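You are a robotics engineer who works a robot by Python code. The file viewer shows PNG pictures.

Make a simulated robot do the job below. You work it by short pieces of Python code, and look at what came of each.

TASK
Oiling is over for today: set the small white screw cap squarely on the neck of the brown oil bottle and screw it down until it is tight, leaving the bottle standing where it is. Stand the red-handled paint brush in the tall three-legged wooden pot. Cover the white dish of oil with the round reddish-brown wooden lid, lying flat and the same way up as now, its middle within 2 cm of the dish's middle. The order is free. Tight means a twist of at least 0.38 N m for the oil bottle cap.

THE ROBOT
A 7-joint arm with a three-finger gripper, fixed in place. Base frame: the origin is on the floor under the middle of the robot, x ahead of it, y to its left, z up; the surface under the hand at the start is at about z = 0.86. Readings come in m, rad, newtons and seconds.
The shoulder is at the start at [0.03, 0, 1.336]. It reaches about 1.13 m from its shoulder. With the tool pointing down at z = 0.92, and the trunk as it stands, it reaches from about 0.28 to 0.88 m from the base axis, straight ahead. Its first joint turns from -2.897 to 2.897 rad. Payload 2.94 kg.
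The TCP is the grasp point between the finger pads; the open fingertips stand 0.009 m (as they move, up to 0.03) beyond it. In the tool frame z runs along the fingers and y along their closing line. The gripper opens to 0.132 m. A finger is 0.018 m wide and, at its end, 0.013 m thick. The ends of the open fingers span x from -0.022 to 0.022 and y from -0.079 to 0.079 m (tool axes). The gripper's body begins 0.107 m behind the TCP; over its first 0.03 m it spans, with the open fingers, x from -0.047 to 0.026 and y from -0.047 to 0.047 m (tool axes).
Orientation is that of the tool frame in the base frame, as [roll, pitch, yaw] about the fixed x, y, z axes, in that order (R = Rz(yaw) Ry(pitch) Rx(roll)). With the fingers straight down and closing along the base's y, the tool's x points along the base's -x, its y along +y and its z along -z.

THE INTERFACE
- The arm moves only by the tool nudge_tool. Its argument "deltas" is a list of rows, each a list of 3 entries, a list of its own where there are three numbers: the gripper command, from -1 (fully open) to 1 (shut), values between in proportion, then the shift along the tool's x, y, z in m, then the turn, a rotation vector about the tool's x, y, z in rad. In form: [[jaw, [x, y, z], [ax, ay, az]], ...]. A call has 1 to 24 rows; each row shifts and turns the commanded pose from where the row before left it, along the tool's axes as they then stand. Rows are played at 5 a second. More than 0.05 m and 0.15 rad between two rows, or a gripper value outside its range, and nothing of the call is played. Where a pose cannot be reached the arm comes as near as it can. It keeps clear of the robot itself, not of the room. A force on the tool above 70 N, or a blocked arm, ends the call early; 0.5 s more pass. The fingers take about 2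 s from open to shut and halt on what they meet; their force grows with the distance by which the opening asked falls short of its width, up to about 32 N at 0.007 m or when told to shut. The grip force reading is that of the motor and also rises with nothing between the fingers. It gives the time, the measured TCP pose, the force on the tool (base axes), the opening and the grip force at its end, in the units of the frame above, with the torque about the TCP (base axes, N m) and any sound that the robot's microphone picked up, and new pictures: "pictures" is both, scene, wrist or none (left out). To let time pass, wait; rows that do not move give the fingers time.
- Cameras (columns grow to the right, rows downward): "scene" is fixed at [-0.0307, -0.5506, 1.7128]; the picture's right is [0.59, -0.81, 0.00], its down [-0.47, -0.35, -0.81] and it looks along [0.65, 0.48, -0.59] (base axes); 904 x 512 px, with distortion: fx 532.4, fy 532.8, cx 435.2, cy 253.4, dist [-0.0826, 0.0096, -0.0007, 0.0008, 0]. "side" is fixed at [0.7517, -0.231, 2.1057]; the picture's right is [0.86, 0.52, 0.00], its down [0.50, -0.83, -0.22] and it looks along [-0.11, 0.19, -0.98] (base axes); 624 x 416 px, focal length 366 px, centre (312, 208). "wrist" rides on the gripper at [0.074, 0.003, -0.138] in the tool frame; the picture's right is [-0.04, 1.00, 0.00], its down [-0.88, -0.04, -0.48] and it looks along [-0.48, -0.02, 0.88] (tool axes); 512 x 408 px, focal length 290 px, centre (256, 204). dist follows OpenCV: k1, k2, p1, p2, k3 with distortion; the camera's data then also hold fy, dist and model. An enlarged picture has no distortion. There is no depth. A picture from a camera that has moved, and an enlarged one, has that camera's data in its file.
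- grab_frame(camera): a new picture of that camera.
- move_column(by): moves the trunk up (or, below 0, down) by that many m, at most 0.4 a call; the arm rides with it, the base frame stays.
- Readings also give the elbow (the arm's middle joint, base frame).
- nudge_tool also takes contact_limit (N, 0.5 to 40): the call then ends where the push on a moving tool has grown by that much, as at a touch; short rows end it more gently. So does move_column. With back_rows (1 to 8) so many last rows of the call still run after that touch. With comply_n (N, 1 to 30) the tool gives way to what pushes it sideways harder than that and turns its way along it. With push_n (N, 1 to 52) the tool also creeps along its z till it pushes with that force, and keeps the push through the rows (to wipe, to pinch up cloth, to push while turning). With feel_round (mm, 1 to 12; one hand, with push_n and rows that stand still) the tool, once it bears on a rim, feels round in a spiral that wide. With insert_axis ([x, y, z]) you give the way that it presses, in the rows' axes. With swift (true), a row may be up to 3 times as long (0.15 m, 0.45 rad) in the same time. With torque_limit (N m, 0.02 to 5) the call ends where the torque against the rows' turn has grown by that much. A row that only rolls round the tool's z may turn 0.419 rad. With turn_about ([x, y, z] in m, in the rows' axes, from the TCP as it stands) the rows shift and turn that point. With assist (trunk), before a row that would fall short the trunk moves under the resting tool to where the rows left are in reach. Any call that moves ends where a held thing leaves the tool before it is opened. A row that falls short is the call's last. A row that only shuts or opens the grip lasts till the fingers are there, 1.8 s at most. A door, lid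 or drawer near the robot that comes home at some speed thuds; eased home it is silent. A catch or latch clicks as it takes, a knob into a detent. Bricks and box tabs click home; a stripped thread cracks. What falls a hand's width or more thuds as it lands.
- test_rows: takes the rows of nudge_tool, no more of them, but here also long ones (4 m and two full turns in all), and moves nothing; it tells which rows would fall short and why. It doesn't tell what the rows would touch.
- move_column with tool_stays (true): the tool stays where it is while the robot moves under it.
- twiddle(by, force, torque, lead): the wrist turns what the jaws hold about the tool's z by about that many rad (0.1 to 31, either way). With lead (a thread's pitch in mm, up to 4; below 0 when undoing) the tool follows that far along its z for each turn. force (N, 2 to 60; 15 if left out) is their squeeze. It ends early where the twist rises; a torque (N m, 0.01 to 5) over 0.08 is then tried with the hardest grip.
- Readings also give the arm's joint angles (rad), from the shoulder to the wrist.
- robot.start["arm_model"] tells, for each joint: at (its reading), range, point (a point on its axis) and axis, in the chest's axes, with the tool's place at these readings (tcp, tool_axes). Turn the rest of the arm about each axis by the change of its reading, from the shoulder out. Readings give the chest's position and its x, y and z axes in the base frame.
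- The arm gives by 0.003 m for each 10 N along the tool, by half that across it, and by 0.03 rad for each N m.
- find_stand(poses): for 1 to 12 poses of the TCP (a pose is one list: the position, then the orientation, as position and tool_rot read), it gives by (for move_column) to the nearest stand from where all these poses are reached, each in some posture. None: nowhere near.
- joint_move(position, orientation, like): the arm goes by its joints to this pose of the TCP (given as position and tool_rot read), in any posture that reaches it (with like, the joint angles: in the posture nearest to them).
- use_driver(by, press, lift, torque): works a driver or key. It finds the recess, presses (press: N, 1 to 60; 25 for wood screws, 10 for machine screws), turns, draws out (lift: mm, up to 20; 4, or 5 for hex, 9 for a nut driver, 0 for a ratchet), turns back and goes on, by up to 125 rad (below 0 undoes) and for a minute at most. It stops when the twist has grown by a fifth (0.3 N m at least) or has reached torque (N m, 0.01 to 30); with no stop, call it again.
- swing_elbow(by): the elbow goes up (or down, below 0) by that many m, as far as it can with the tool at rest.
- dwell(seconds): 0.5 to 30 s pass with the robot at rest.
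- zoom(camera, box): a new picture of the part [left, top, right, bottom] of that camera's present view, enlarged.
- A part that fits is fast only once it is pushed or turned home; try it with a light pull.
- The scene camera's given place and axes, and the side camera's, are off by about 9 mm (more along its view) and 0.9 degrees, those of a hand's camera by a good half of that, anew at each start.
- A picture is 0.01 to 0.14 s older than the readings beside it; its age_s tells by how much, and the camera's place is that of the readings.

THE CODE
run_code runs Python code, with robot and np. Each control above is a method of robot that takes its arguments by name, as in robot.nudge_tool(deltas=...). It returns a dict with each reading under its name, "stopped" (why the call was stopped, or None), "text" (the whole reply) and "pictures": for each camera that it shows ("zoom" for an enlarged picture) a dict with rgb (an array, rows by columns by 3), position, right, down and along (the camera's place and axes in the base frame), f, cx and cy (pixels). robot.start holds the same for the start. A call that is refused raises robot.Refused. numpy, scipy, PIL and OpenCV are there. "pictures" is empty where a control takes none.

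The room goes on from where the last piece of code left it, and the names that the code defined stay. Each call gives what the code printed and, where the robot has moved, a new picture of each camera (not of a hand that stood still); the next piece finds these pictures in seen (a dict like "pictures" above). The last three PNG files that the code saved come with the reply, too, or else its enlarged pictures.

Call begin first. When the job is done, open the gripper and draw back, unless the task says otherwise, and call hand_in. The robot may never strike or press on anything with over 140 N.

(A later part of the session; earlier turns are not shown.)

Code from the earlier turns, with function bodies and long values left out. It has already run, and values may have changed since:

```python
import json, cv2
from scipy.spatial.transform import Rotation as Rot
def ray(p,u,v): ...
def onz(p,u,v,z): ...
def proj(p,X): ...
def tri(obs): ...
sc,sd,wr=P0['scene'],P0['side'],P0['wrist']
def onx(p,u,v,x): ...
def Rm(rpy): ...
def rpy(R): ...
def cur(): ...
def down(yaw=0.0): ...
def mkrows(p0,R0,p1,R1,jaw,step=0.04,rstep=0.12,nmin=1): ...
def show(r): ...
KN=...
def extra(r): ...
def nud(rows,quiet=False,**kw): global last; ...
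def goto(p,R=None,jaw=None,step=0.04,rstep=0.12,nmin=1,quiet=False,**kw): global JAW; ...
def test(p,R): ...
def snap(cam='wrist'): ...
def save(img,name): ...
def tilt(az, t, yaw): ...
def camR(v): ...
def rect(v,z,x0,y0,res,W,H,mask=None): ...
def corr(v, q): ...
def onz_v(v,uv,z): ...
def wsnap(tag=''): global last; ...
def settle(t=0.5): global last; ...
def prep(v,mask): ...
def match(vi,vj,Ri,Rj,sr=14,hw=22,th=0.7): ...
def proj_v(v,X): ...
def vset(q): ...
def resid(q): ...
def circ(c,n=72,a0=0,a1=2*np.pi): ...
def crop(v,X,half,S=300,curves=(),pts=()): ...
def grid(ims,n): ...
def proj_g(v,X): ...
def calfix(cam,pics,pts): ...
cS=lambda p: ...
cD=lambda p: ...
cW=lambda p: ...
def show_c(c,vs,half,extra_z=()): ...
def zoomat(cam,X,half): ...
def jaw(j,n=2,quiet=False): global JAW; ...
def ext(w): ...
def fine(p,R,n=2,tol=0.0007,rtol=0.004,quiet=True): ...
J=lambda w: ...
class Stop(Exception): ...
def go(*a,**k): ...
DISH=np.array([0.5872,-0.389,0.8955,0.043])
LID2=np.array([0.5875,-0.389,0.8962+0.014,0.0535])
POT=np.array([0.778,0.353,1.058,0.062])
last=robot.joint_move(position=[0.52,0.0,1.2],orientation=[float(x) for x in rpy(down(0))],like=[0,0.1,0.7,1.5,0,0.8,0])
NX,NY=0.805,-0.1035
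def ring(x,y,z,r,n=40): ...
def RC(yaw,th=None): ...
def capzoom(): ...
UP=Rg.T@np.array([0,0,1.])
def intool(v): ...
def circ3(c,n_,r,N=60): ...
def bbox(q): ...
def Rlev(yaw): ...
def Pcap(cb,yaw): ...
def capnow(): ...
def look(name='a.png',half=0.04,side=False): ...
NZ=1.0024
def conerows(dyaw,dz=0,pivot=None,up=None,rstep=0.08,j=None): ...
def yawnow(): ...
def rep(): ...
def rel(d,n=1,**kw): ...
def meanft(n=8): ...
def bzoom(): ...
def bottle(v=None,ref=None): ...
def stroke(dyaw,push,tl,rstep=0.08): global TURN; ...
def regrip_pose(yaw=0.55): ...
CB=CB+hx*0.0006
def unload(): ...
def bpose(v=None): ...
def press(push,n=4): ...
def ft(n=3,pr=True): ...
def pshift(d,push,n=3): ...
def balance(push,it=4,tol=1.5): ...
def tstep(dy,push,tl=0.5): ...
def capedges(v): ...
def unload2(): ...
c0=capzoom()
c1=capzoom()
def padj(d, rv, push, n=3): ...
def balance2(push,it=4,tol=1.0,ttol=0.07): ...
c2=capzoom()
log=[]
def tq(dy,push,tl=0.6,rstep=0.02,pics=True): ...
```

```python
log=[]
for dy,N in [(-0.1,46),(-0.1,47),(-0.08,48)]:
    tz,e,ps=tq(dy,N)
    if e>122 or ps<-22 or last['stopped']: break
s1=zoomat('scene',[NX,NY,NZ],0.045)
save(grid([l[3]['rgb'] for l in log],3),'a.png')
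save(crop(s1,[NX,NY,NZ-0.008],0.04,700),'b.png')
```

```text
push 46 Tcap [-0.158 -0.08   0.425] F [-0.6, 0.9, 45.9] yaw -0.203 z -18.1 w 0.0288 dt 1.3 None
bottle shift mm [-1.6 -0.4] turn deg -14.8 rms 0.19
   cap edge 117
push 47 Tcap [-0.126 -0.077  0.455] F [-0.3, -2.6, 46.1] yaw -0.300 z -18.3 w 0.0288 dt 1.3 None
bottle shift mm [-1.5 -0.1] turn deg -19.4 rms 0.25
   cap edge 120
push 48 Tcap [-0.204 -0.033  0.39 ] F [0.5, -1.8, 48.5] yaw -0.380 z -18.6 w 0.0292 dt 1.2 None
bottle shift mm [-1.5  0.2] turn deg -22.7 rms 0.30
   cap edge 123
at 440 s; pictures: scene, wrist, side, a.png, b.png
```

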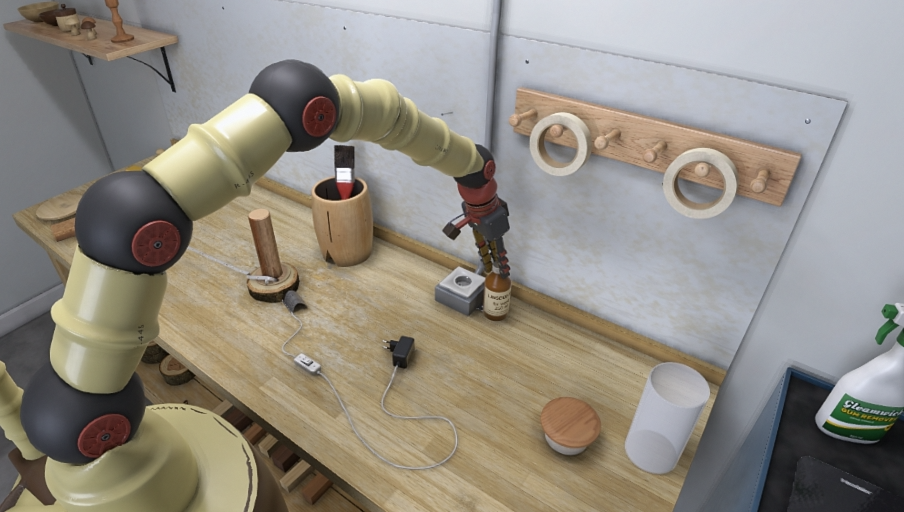

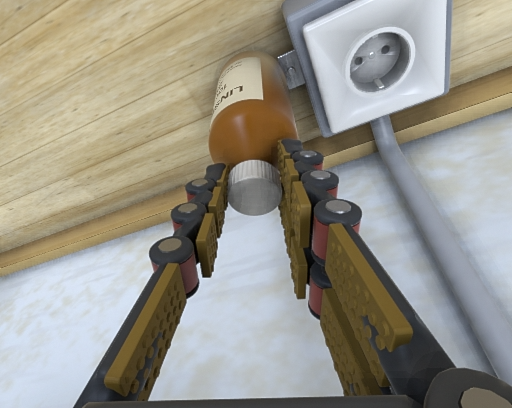

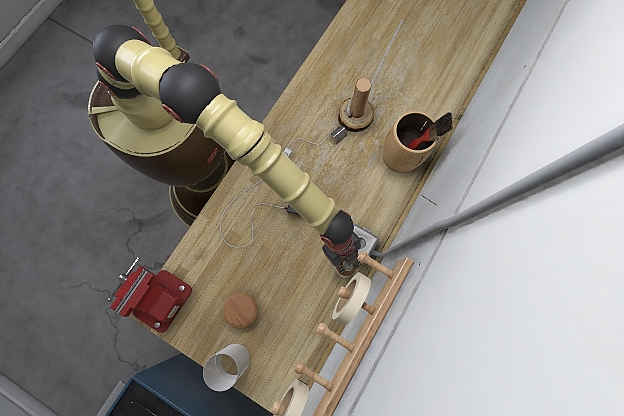

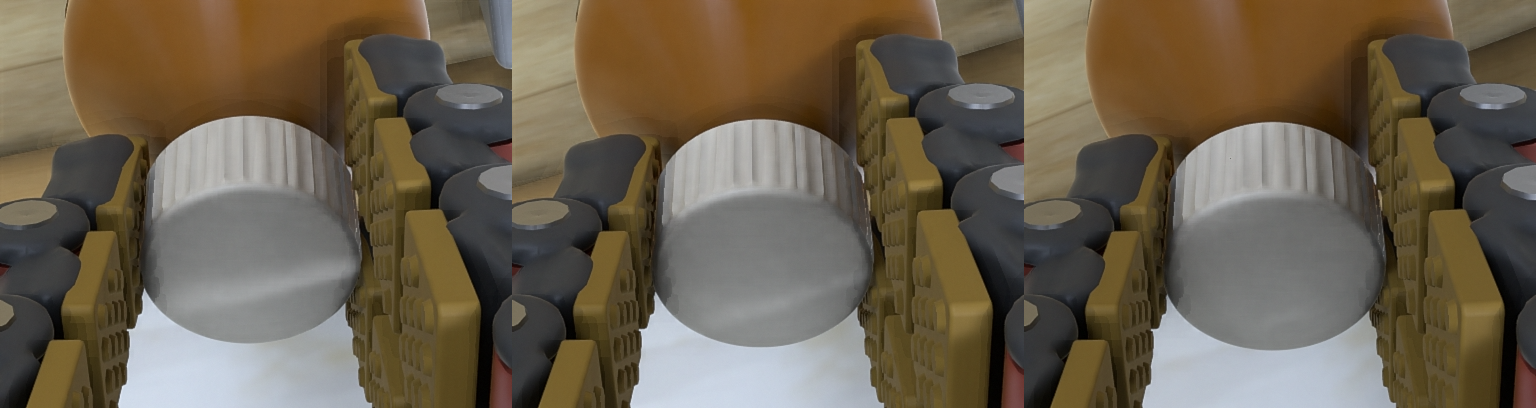

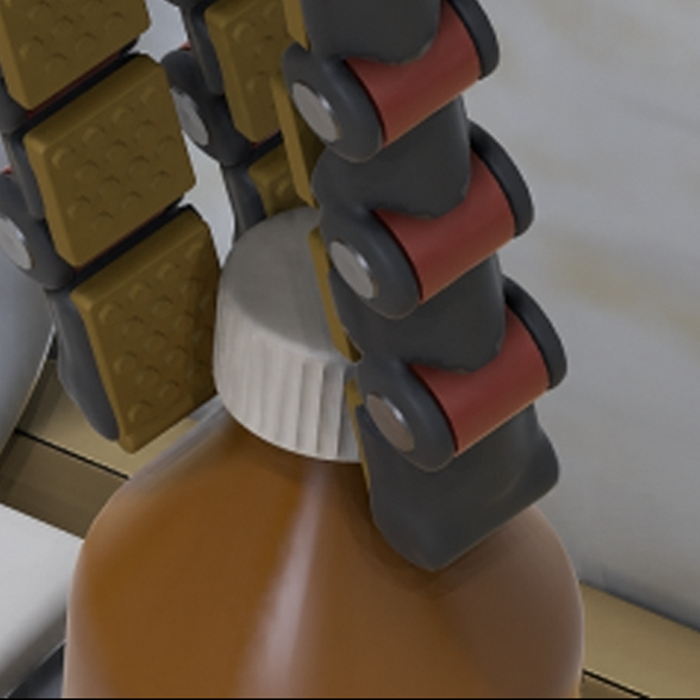

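```python
def unload3():
    for i in range(14):
        F,Tc,cop=ft(1,pr=(i%3==0))
        if abs(F[2])<1.0 and np.linalg.norm(F[:2])<1.2: break
        dz=np.clip(F[2]*0.0005,-0.001,0.005)
        rel([F[0]*0.0004+dz*0.42,F[1]*0.0004,dz],3)
    ft(2)
unload3()
jaw(J(0.046),4,quiet=True);settle();rep()
dd,ps,_=bpose()
cb,_=capnow()
tgt=np.array([NX+dd[0]/1000-0.0004,NY+dd[1]/1000+0.0002,NZ-0.0115])
go(Pcap(tgt,-0.4),Rlev(-0.4),step=0.003,quiet=True,contact_limit=4);settle();rep()
c0=capzoom()
save(np.hstack([c1['rgb'],c0['rgb']]),'a.png')
```

```text
F [-0.3 -1.4 48. ] Tcap [-0.124 -0.01   0.338] cop mm [1.  1.1] off [ -1.4  -0.3 -18.6] yaw -0.384 w 0.0292
  F [-3.   0.5 27.3] Tcap [-0.203 -0.22   0.091] cop mm [20.7 -9.2] off [ -1.3  -0.  -17.5] yaw -0.390 w 0.0292
  F [ 0.6 -0.4  3.5] Tcap [-0.145 -0.266 -0.008] cop mm [ 35.  -16.7] off [  0.4   0.8 -17.9] yaw -0.393 w 0.0292
  F [-0.4 -0.1  0.3] Tcap [-0.126 -0.098  0.011] cop mm [ 63.3 -46.7] off [  2.2   0.3 -18.5] yaw -0.395 w 0.0292
  F [ 0.2 -0.4  0. ] Tcap [-0.059 -0.06   0.012] cop mm [18.5 -2.4] off [  2.3   0.3 -18.5] yaw -0.395 w 0.0292
yaw -0.40 cap off [  2.5   0.5 -18.4] tilt [ 0.015 -0.006] F [-0.8, 1.2, -0.7] T [-0.01, -0.01, 0.03] w 0.0463 q [0.106, 0.602, 0.482, 1.108, -0.117, 0.696, 0.368] None
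bottle shift mm [-0.8  0.2] turn deg -24.2 rms 0.33
yaw -0.40 cap off [ -2.6   0.5 -11.3] tilt [ 0.004 -0.003] F [-0.4, -0.1, -0.3] T [-0.02, 0.0, 0.01] w 0.0463 q [0.106, 0.578, 0.49, 1.127, -0.124, 0.682, 0.382] None
at 456 s; pictures: scene, wrist, side, a.png
```

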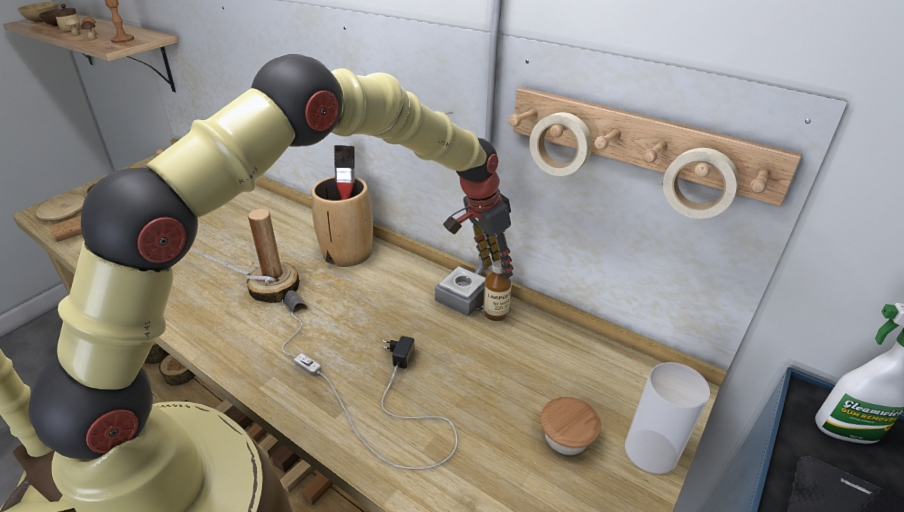

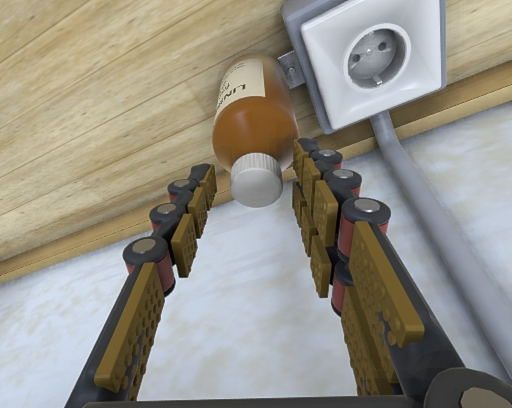

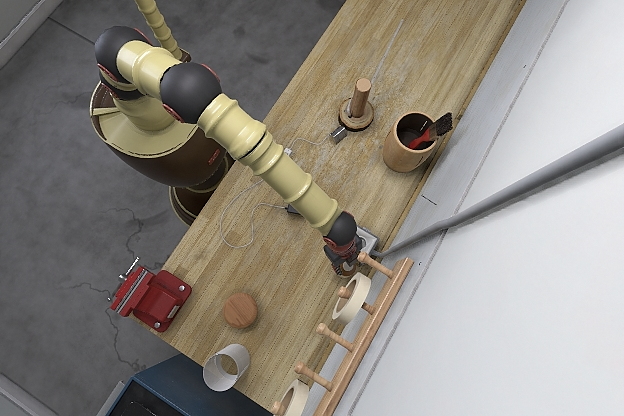

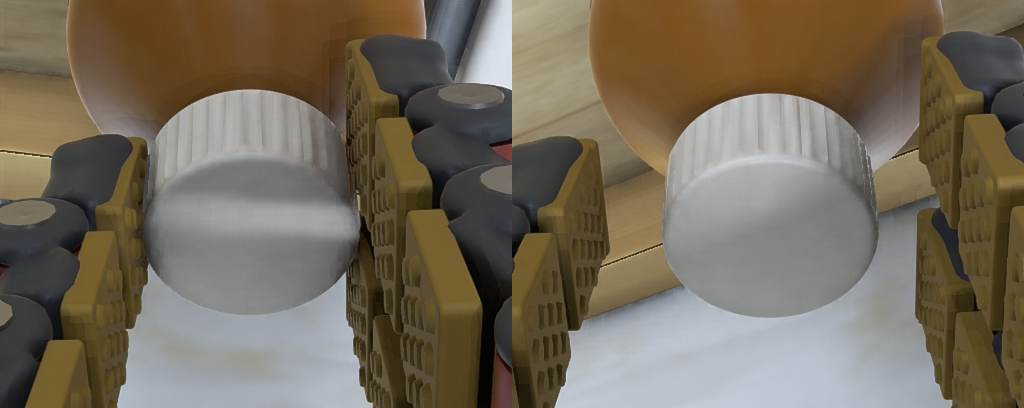

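```python
rel([0.0008,0.0007,0.0],2);settle()
jaw(J(0.035),2,quiet=True);jaw(1,4,quiet=True);settle();rep();ft(2)
c1=capzoom()
nud(conerows(0.72,rstep=0.05),quiet=True,torque_limit=0.1);rep();ft(2);bpose()
padj([-0.002,0],[0,0,0],15,4);ft(1)
padj([-0.0035,0],[0,0,0],30,4);ft(1)
padj([-0.003,0],[0,0,0],44,4)
balance2(44,it=4,ttol=0.09);bpose()
c2=capzoom();print(capedges(c1),capedges(c2))
save(np.hstack([c1['rgb'],c2['rgb']]),'a.png')
```

```text
yaw -0.40 cap off [ -1.7  -0.2 -10.1] tilt [ 0.006 -0.003] F [-0.1, 0.4, 1.0] T [-0.04, -0.02, 0.04] w 0.0292 q [0.106, 0.579, 0.489, 1.126, -0.126, 0.686, 0.384] None
  F [0.2 0.3 0.1] Tcap [-0.019  0.007 -0.002] cop mm [-17.7 -29.8] off [ -1.7  -0.3 -10.1] yaw -0.404 w 0.0292
yaw 0.31 cap off [ -0.4  -1.8 -11.9] tilt [0.    0.002] F [-0.5, -0.5, 0.9] T [-0.06, -0.01, -0.01] w 0.0292 q [0.183, 0.592, 0.485, 1.107, 0.197, 0.714, -0.63] None
  F [ 0.1 -0.3 -0.2] Tcap [-0.061  0.032 -0.013] cop mm [-25.1 -10.5] off [ -0.7  -1.8 -11.9] yaw 0.311 w 0.0292
bottle shift mm [ 1.4 -0.6] turn deg 16.7 rms 0.13
  F [ 0.   0.  16.5] Tcap [-0.164  0.251 -0.1  ] cop mm [-13.7  -9.1] off [ -0.1  -1.8 -12.1] yaw 0.318 w 0.0292
  F [ 2.2  0.3 30.1] Tcap [-0.085  0.287 -0.026] cop mm [-18.  -4.] off [ -0.2  -1.8 -12.2] yaw 0.314 w 0.0292
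  F [ 1.7  2.  44.5] Tcap [-0.017  0.195 -0.01 ] cop mm [-8.9 -6. ] off [ -0.2  -0.1 -11.1] yaw 0.316 w 0.0292
  F [ 1.9  0.1 42.9] Tcap [0.03  0.048 0.031] cop mm [-6.5  0.4] off [ -0.2   0.1 -11. ] yaw 0.316 w 0.0292
  F [ 0.2  0.7 43.8] Tcap [0.018 0.046 0.023] cop mm [-1.5 -1.7] off [ -0.    0.  -11.1] yaw 0.315 w 0.0292
bottle shift mm [ 1.3 -0.9] turn deg 17.1 rms 0.13
97 97
at 477 s; pictures: scene, wrist, side, a.png
```

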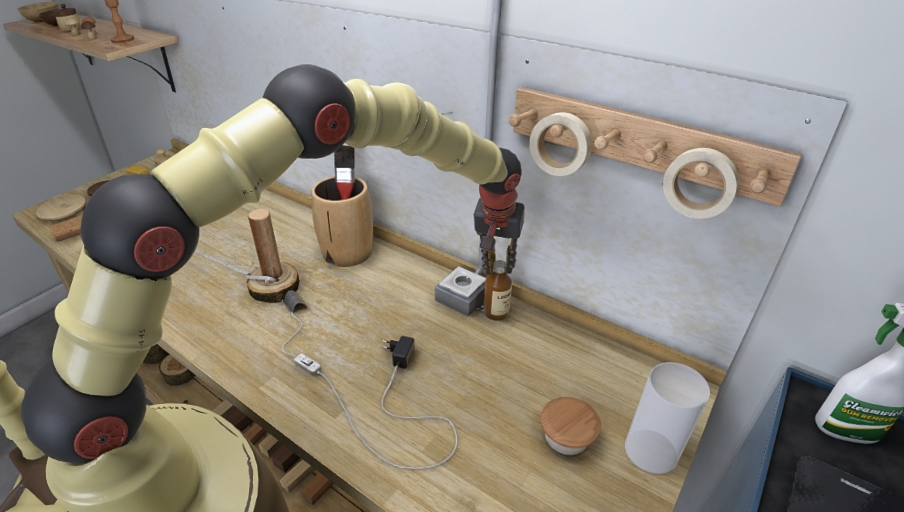

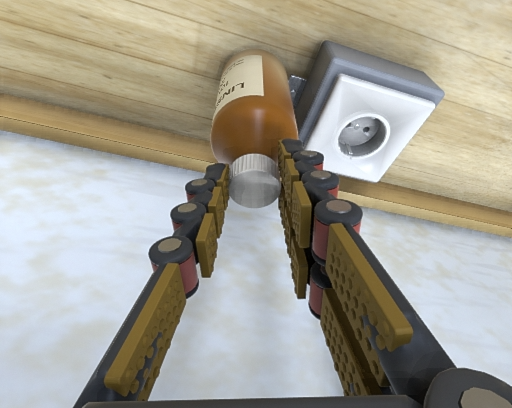

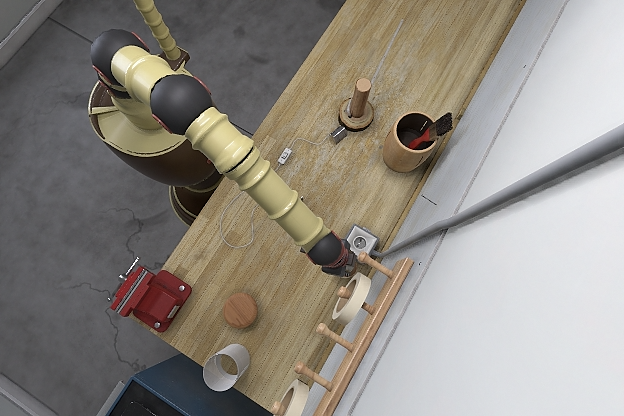

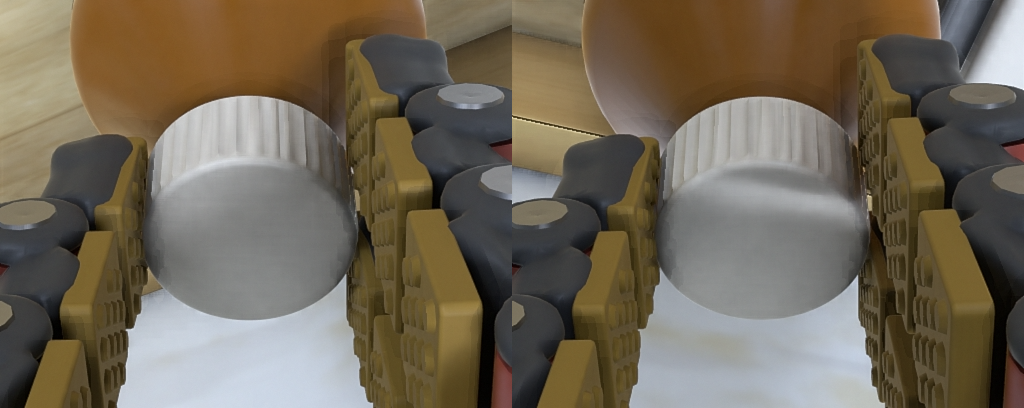

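```python
log=[]
for dy,N in [(-0.1,45),(-0.1,46),(-0.1,47),(-0.1,47),(-0.1,47),(-0.1,48),(-0.1,48)]:
    tz,e,ps=tq(dy,N)
    if e>120 or ps<-6 or last['stopped'] or capnow()[0][2]-NZ<-0.018: break
s1=zoomat('scene',[NX,NY,NZ],0.045)
save(grid([l[3]['rgb'] for l in log],3),'a.png')
save(crop(s1,[NX,NY,NZ-0.008],0.04,700),'b.png')
```

```text
push 45 Tcap [-0.107 -0.021  0.422] F [1.0, 0.1, 44.9] yaw 0.230 z -11.4 w 0.0292 dt 2.1 None
bottle shift mm [ 1.4 -1. ] turn deg 14.2 rms 0.12
   cap edge 98
push 46 Tcap [-0.082  0.033  0.418] F [1.7, -0.9, 45.0] yaw 0.135 z -11.0 w 0.0292 dt 1.3 None
bottle shift mm [ 1.5 -1.2] turn deg 9.6 rms 0.09
   cap edge 99
push 47 Tcap [-0.183 -0.005  0.21 ] F [0.7, 0.1, 44.7] yaw 0.027 z -14.7 w 0.0292 dt 1.5 None
bottle shift mm [ 1.4 -1.1] turn deg 7.2 rms 0.07
   cap edge 110
push 47 Tcap [-0.166 -0.055  0.278] F [1.3, -1.2, 44.8] yaw -0.075 z -17.6 w 0.0292 dt 1.6 None
bottle shift mm [ 1.4 -1.1] turn deg 6.8 rms 0.08
   cap edge 122
at 483 s; pictures: scene, wrist, side, a.png, b.png
```

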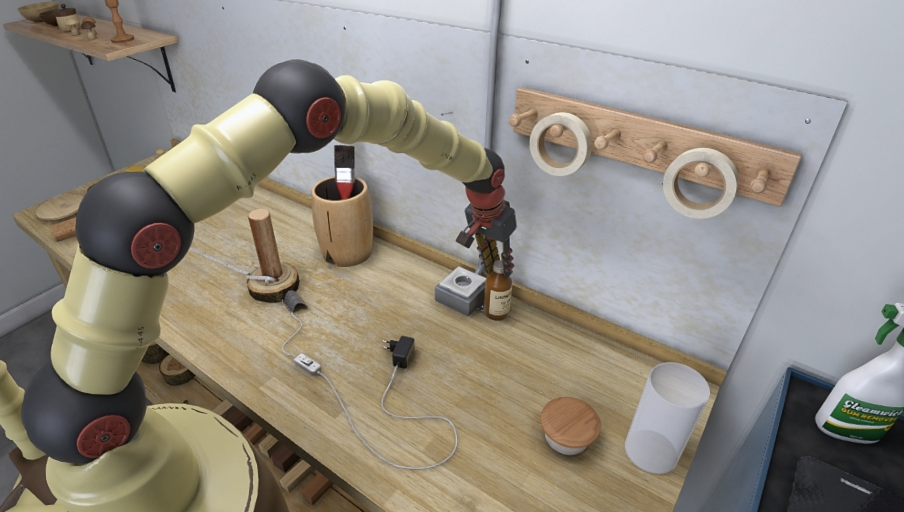

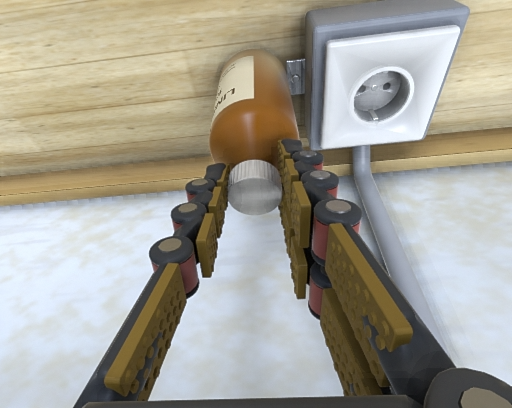

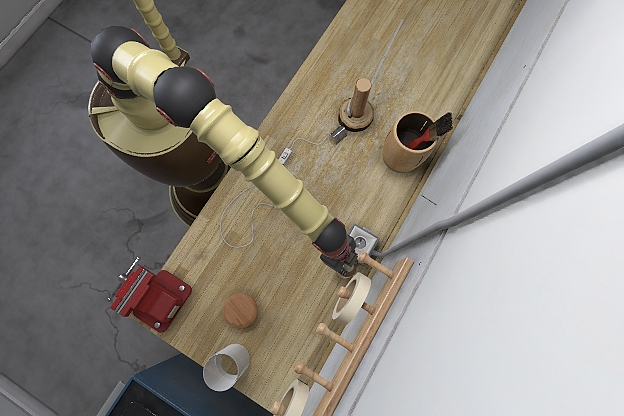

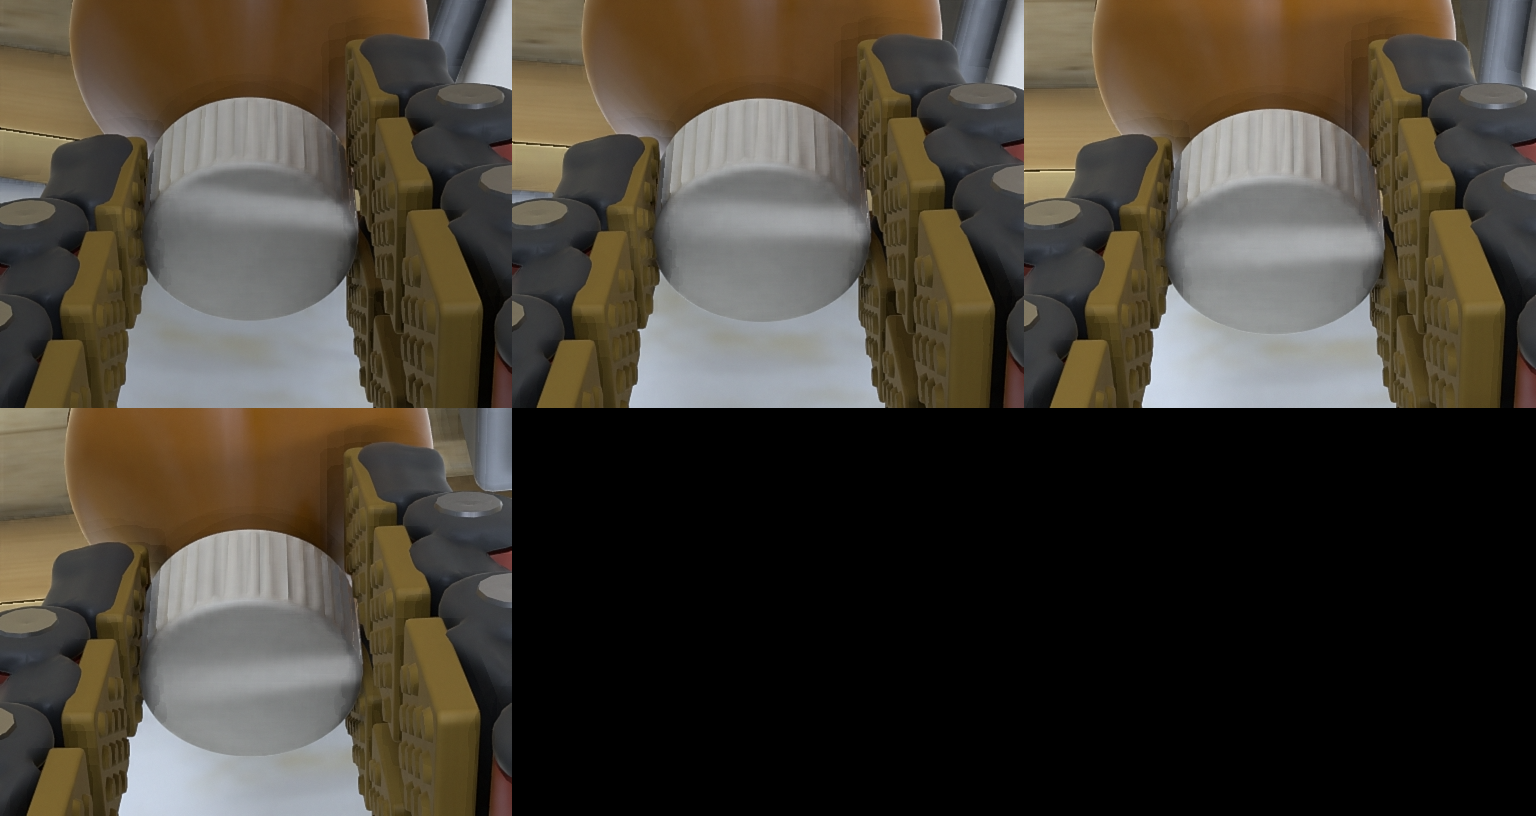

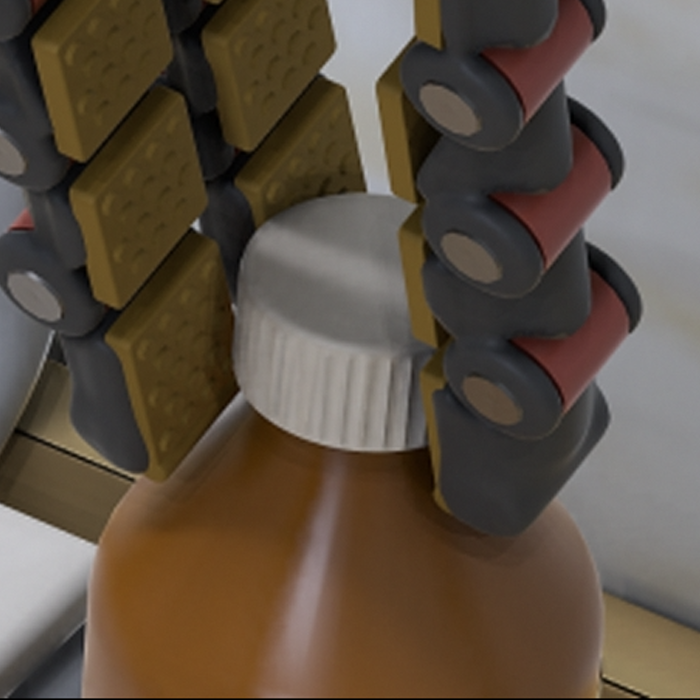

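```python
unload3()
jaw(J(0.046),4,quiet=True);settle();rep()
dd,ps,_=bpose()
tgt=np.array([NX+dd[0]/1000-0.0004,NY+dd[1]/1000+0.0002,NZ-0.0108])
p,R=cur();go(p+[0,0,0.006],R,step=0.003,quiet=True)
go(Pcap(tgt,0.3),Rlev(0.3),step=0.003,rstep=0.08,quiet=True,contact_limit=4);settle();rep()
c0=capzoom();print(capedges(c0))
save(np.hstack([c1['rgb'],c0['rgb']]),'a.png')
```

```text
F [ 1.5 -2.4 44.3] Tcap [-0.241 -0.02   0.245] cop mm [-3.9  1.5] off [  1.3  -1.3 -17.6] yaw -0.077 w 0.0292
  F [-1.5  1.2 25.2] Tcap [-0.242 -0.258  0.013] cop mm [ 16.9 -14.6] off [  1.   -0.5 -17.6] yaw -0.085 w 0.0292
  F [ 0.2 -0.9  2.7] Tcap [-0.107 -0.139 -0.055] cop mm [23.2  2. ] off [  4.   -0.8 -16.5] yaw -0.083 w 0.0292
  F [ 0.4 -0.3  0. ] Tcap [-0.091 -0.105 -0.008] cop mm [ 28.1 -23.9] off [  3.6  -0.8 -16.3] yaw -0.083 w 0.0292
yaw -0.08 cap off [  3.5  -0.4 -16.2] tilt [ 0.01  -0.004] F [-0.1, 0.7, -0.2] T [-0.01, -0.02, 0.02] w 0.046 q [0.143, 0.599, 0.478, 1.121, 0.028, 0.67, -0.079] None
bottle shift mm [ 1.4 -0.4] turn deg 5.6 rms 0.06
yaw 0.30 cap off [ 3.3 -0.3 -8. ] tilt [0.004 0.001] F [-0.1, -0.3, 0.0] T [0.01, 0.02, -0.02] w 0.046 q [0.182, 0.607, 0.471, 1.096, 0.188, 0.726, -0.607] None
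65
at 501 s; pictures: scene, wrist, side, a.png
```

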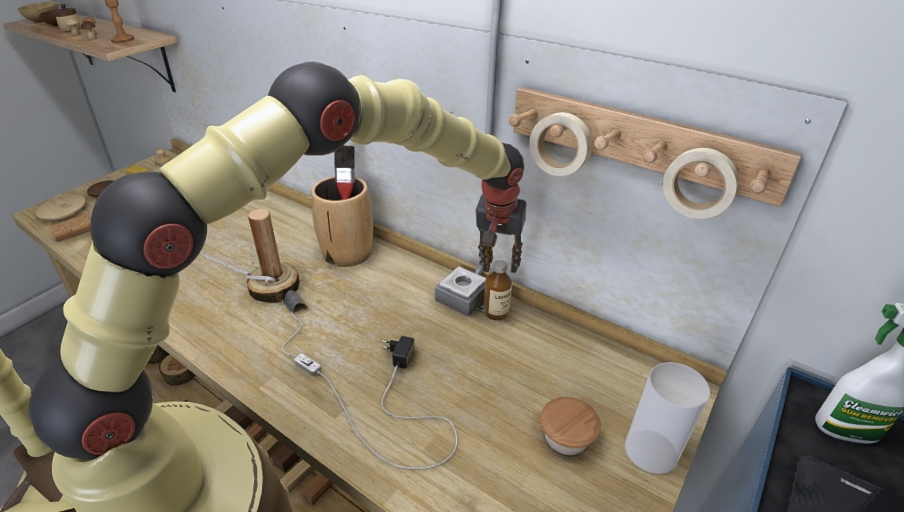

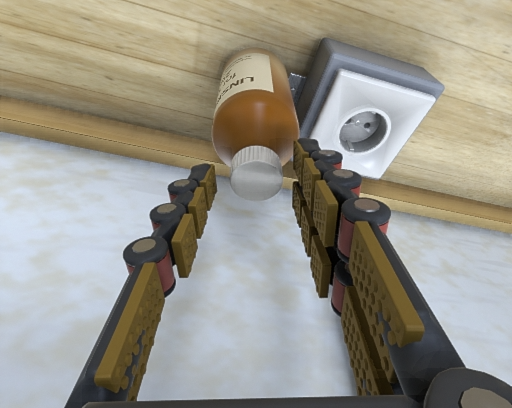

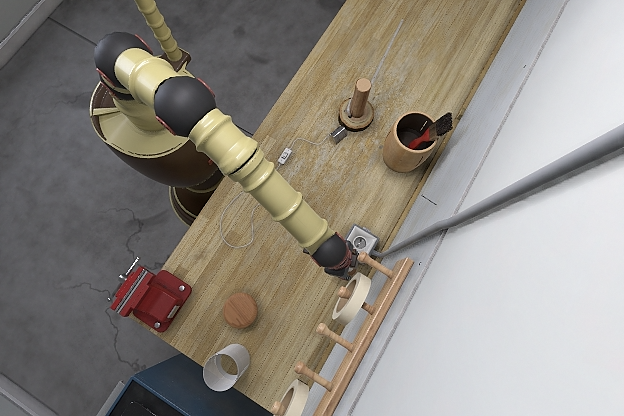

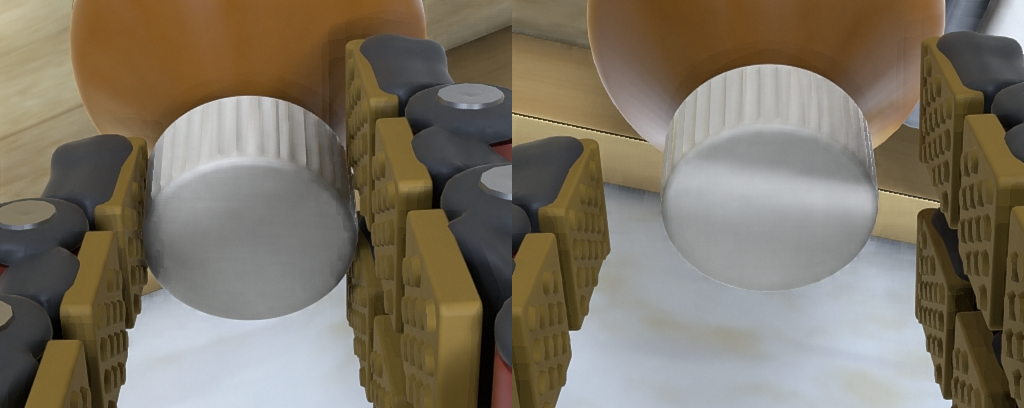

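```python
rel([-0.0036,-0.0001,-0.0025],3);settle();rep()
c0=capzoom();print(capedges(c0))
if not 88<=capedges(c0)<=104: raise Stop('not centred')
jaw(J(0.035),2,quiet=True);jaw(1,4,quiet=True);settle();rep();ft(2)
padj([-0.002,0],[0,0,0],15,4);ft(1)
padj([-0.003,0],[0,0,0],30,4);ft(1)
padj([-0.0025,0],[0,0,0],44,4)
balance2(44,it=4,ttol=0.09);bpose()
c2=capzoom();print(capedges(c2))
log=[]
for dy,N in [(-0.1,45),(-0.1,45.5),(-0.08,45.5)]:
    tz,e,ps=tq(dy,N)
    if e>112 or ps<-3 or last['stopped']: break
save(grid([c0['rgb'],c2['rgb']]+[l[3]['rgb'] for l in log],3),'a.png')
```

```text
yaw 0.30 cap off [  0.1  -1.2 -12.3] tilt [0.004 0.001] F [-0.3, 0.2, 0.5] T [0.02, 0.0, 0.01] w 0.046 q [0.182, 0.599, 0.478, 1.107, 0.192, 0.716, -0.611] None
100
yaw 0.30 cap off [  0.6  -1.1 -12. ] tilt [0.006 0.002] F [1.2, 0.1, 0.4] T [-0.03, -0.04, 0.02] w 0.0292 q [0.182, 0.6, 0.476, 1.105, 0.188, 0.719, -0.609] None
  F [0.1 0.2 0.2] Tcap [-0.02  -0.018 -0.006] cop mm [  5.2 -18.9] off [  0.6  -1.1 -12. ] yaw 0.301 w 0.0292
  F [-0.6  1.2 15.4] Tcap [-0.07   0.099  0.013] cop mm [ -1.5 -13.2] off [  0.4  -0.7 -12.2] yaw 0.297 w 0.0292
  F [-0.2  2.1 30.4] Tcap [-0.051  0.209  0.029] cop mm [ -5.7 -10.1] off [ -0.8  -1.5 -10.7] yaw 0.297 w 0.0292
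  F [ 0.3  2.6 42.9] Tcap [-0.015  0.127  0.01 ] cop mm [-3.6 -7.9] off [ -0.7  -1.6 -10.9] yaw 0.297 w 0.0292
  F [ 0.1  0.3 43.7] Tcap [0.014 0.087 0.019] cop mm [-2.1 -0.5] off [ -0.7  -1.4 -11. ] yaw 0.297 w 0.0292
bottle shift mm [ 1.4 -0.7] turn deg 5.5 rms 0.06
99
push 45 Tcap [-0.076 -0.164  0.207] F [-0.5, 0.4, 44.5] yaw 0.214 z -13.6 w 0.0292 dt 1.7 None
bottle shift mm [ 1.4 -0.8] turn deg 5.2 rms 0.06
   cap edge 109
push 45.5 Tcap [-0.062 -0.14   0.393] F [-0.8, 1.0, 44.4] yaw 0.117 z -15.9 w 0.0292 dt 1.3 None
bottle shift mm [ 1.6 -0.7] turn deg 3.5 rms 0.06
   cap edge 117
at 518 s; pictures: scene, wrist, side, a.png
```

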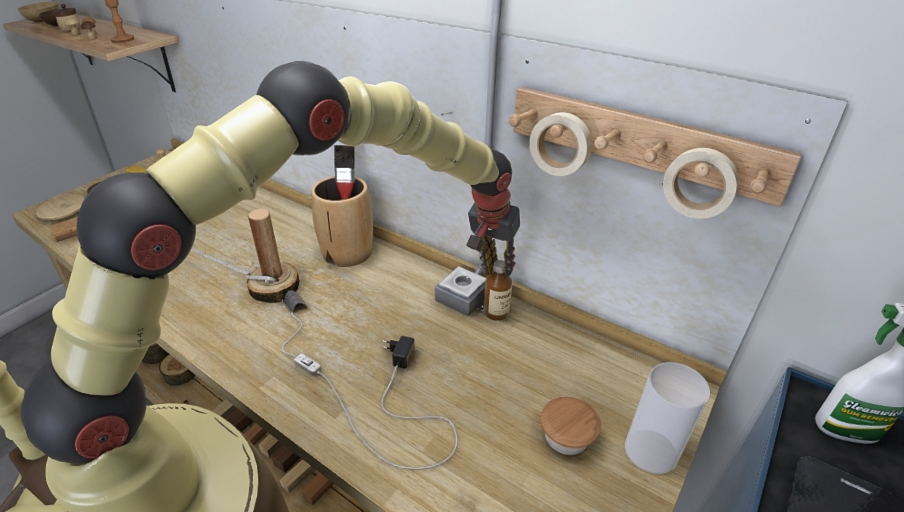

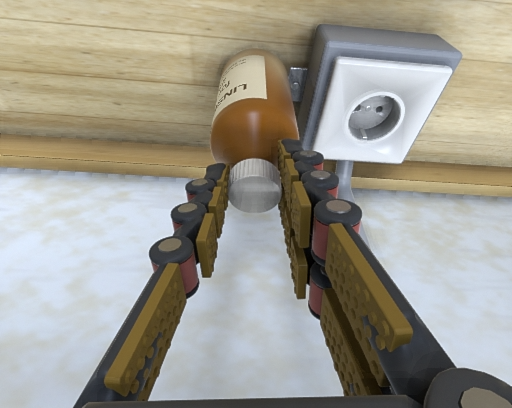

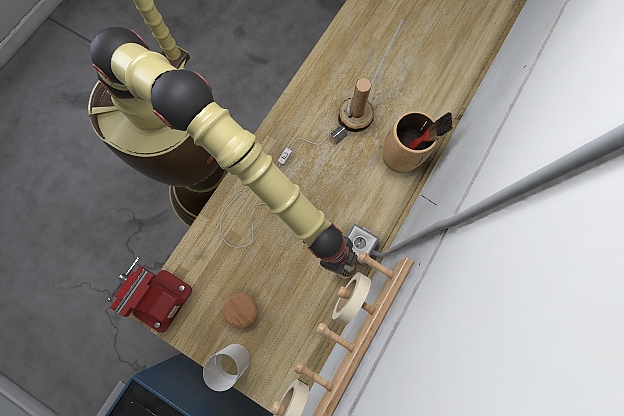

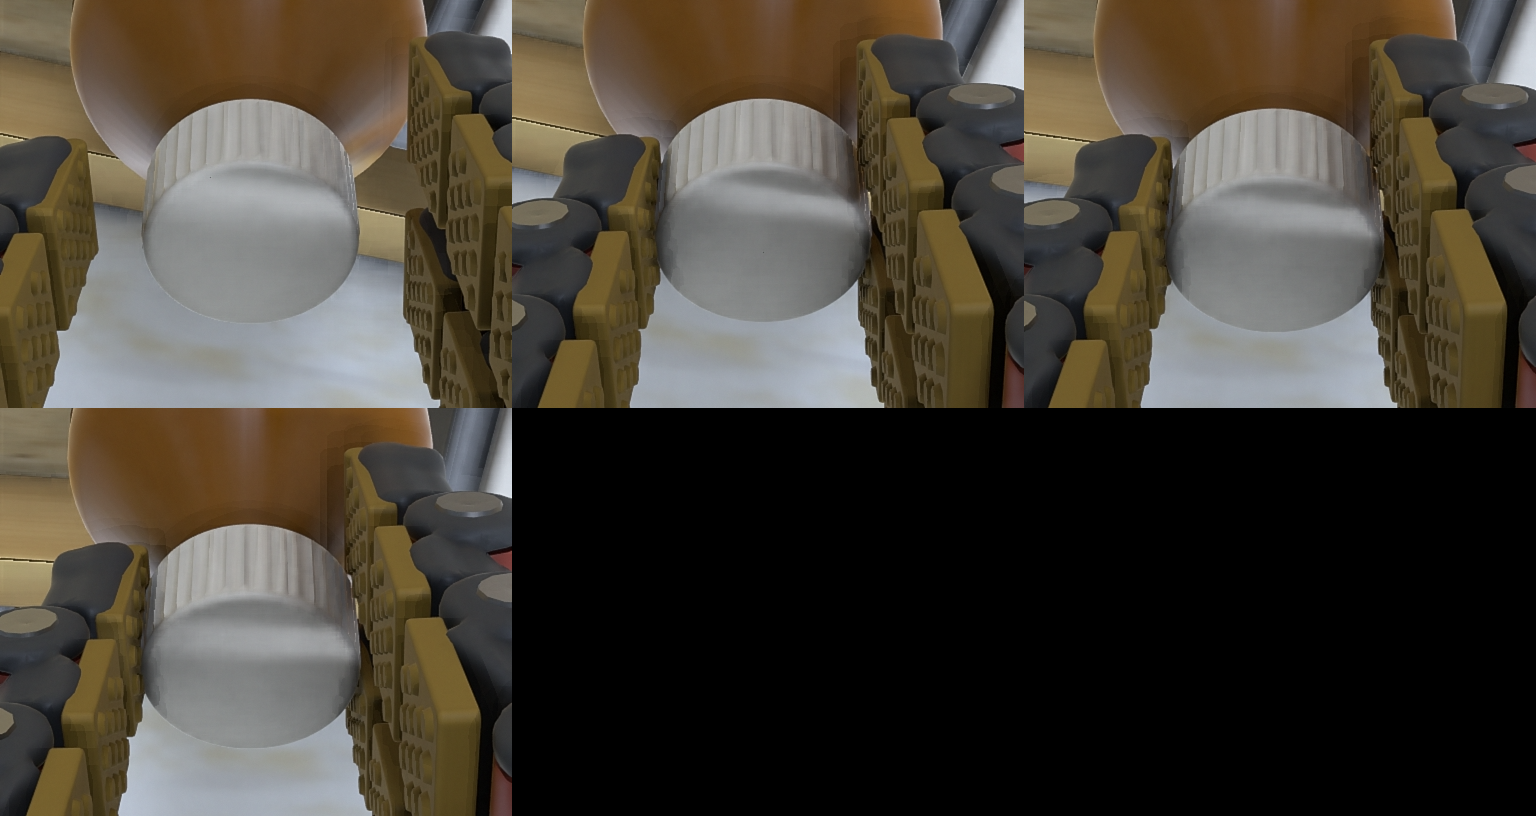

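```python
tq(-0.09,45)
unload3()
jaw(J(0.06),4,quiet=True);settle();rep()
p,R=cur()
go(p+[-0.012,0,0.012],R,step=0.004,quiet=True,contact_limit=4)
p,R=cur()
go(p+[-0.06,0,0.015],R,step=0.01,quiet=True,contact_limit=4)
go([0.66,-0.11,1.04],tilt(0,0.7,0),step=0.02,jaw=-1);settle()
vf=zoomat('wrist',[NX,NY,0.97],0.06)
dd,ps,vb3=bpose()
save(np.hstack([cv2.resize(vf['rgb'][::-1,::-1],(753,600)),crop(vb3,[NX,NY,0.94],0.085,600)]),'a.png')
```

```text
push 45 Tcap [-0.051 -0.119  0.417] F [1.2, 0.7, 45.1] yaw 0.026 z -16.0 w 0.0292 dt 1.3 None
bottle shift mm [ 1.9 -0.7] turn deg -1.1 rms 0.06
   cap edge 119
  F [ 0.5  0.6 45.1] Tcap [-0.027 -0.139  0.347] cop mm [ 1.6 -2.2] off [  0.6   0.2 -16. ] yaw 0.024 w 0.0292
  F [-1.4 -1.  23.7] Tcap [-0.043 -0.39   0.034] cop mm [22.2  3.2] off [  1.7  -0.3 -15.1] yaw 0.013 w 0.0292
  F [ 0.7 -0.5  2.8] Tcap [-0.12  -0.205 -0.007] cop mm [ 22.9 -11.7] off [  3.9  -1.  -15.2] yaw 0.013 w 0.0292
  F [ 0.4  0.3 -0.1] Tcap [ 0.017 -0.03   0.004] cop mm [ -9.9 -10. ] off [  4.1  -1.8 -15.3] yaw 0.013 w 0.0292
yaw 0.01 cap off [  4.   -1.5 -15.1] tilt [ 0.008 -0.002] F [-0.5, -1.2, -0.1] T [0.0, 0.03, -0.01] w 0.0599 q [0.152, 0.6, 0.473, 1.119, 0.073, 0.675, -0.216] None
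t 539.9 pos [0.6577, -0.1095, 1.0411] rot [3.142, 0.698, -3.139] F [-0.2, 0.0, 0.1] T [0.0, 0.0, 0.01] w 0.1314 g 0.0 stop None
   | joints allow a turn about the tool's z of: [5.76, -2.269]
bottle shift mm [ 2.1 -1.6] turn deg 49.3 rms 0.88
at 540 s; pictures: scene, wrist, side, a.png
```

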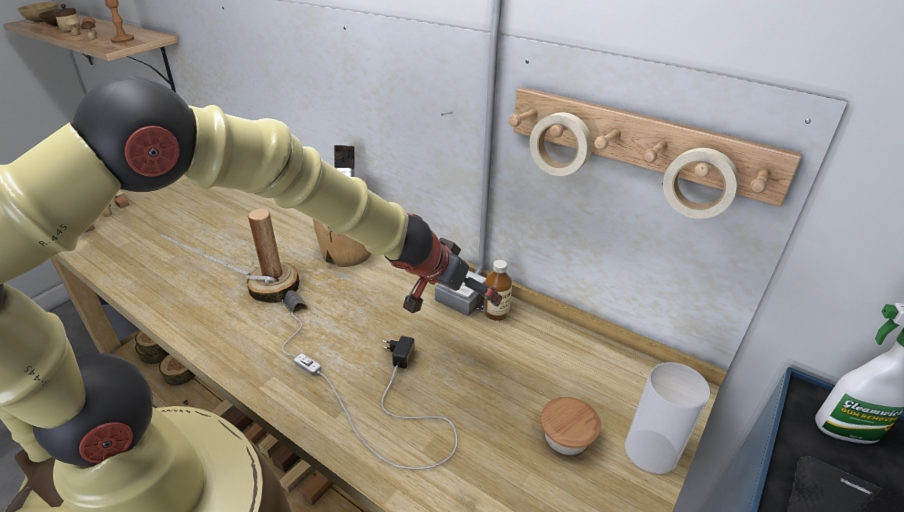

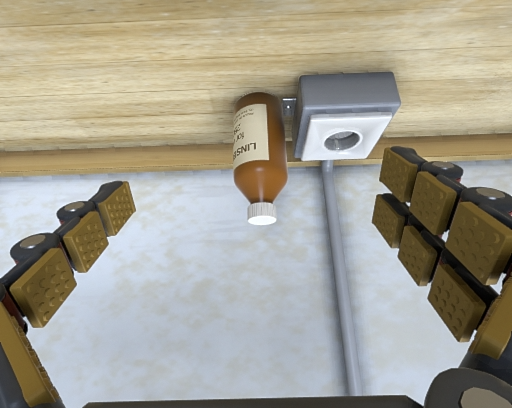

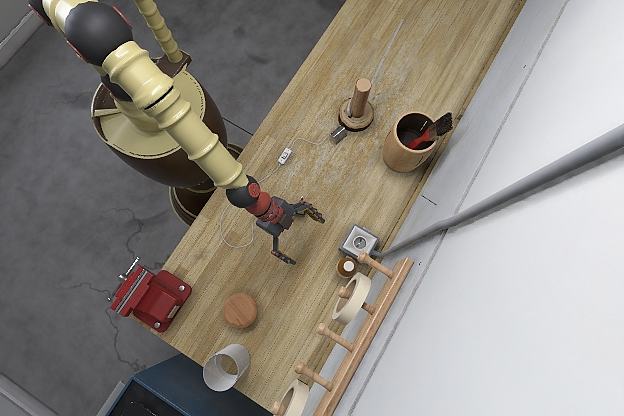

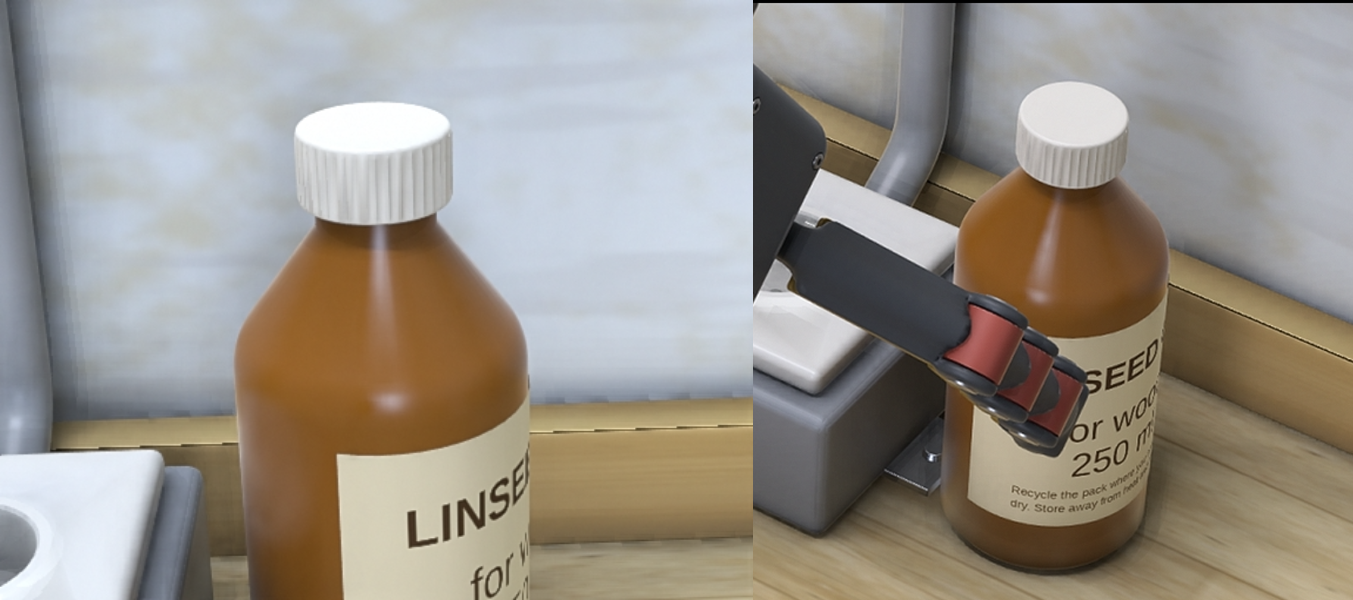

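```python
az=-1.25
go([0.58,-0.18,1.03],tilt(-0.6,0.6,-0.6),step=0.03,quiet=True)
test([0.53,-0.24,0.96],tilt(az,0.8,az))
go([0.53,-0.24,0.96],tilt(az,0.8,az),step=0.02,rstep=0.08,quiet=True);settle();show(last)
vl=zoomat('wrist',[0.587,-0.389,0.89],0.075)
go([0.53,-0.15,1.1],down(-0.4),step=0.03,rstep=0.08,quiet=True)
go([0.5,0.15,1.3],down(0),step=0.04,quiet=True)
go([0.5178,0.3026,1.3537],down(0),step=0.04);settle(2)
dd,ps,vb3=bpose()
v1=zoomat('scene',[*POT[:2],1.03],0.17);v2=zoomat('side',LID2[:3],0.12)
save(np.hstack([cv2.resize(vl['rgb'][::-1,::-1],(627,500)),crop(v2,LID2[:3],0.08,500,[circ(DISH,40)])]),'a.png')
save(np.hstack([crop(vb3,[NX,NY,0.94],0.085,600),crop(v1,[*POT[:2],1.02],0.17,600,[circ(POT,30)])]),'b.png')
s_now=snap('scene')['rgb'];d_now=snap('side')['rgb']
df=lambda a,b:np.clip(np.abs(cv2.GaussianBlur(a,(0,0),1).astype(int)-cv2.GaussianBlur(b,(0,0),1).astype(int))*4,0,255).astype(np.uint8)
D=np.zeros((512,904+624,3),np.uint8);D[:,:904]=df(s_now,sc['rgb']);D[:416,904:]=df(d_now,sd['rgb']);save(D,'c.png')
```

```text
every row is in reach
t 545.5 pos [0.5293, -0.2412, 0.9602] rot [-3.139, 0.796, 1.887] F [0.4, -0.4, 0.5] T [0.03, 0.0, 0.0] w 0.1314 g 0.1 stop None
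t 549.4 pos [0.527, -0.1555, 1.0715] rot [-3.066, 0.205, 2.566] F [0.8, -0.1, 0.1] T [-0.03, 0.0, -0.01] w 0.1314 g 0.0 stop None
   | out of reach, approached as far as the arm can: row 1 (row 1: joint 5 at its end (1 is at the shoulder); short by 0.03 m and 0.035 rad)
   | joints allow a turn about the tool's z of: [5.411, -0.349]
bottle shift mm [ 1.4 -0.3] turn deg -3.9 rms 0.06
at 551 s; pictures: scene, wrist, side, a.png, b.png, c.png
```

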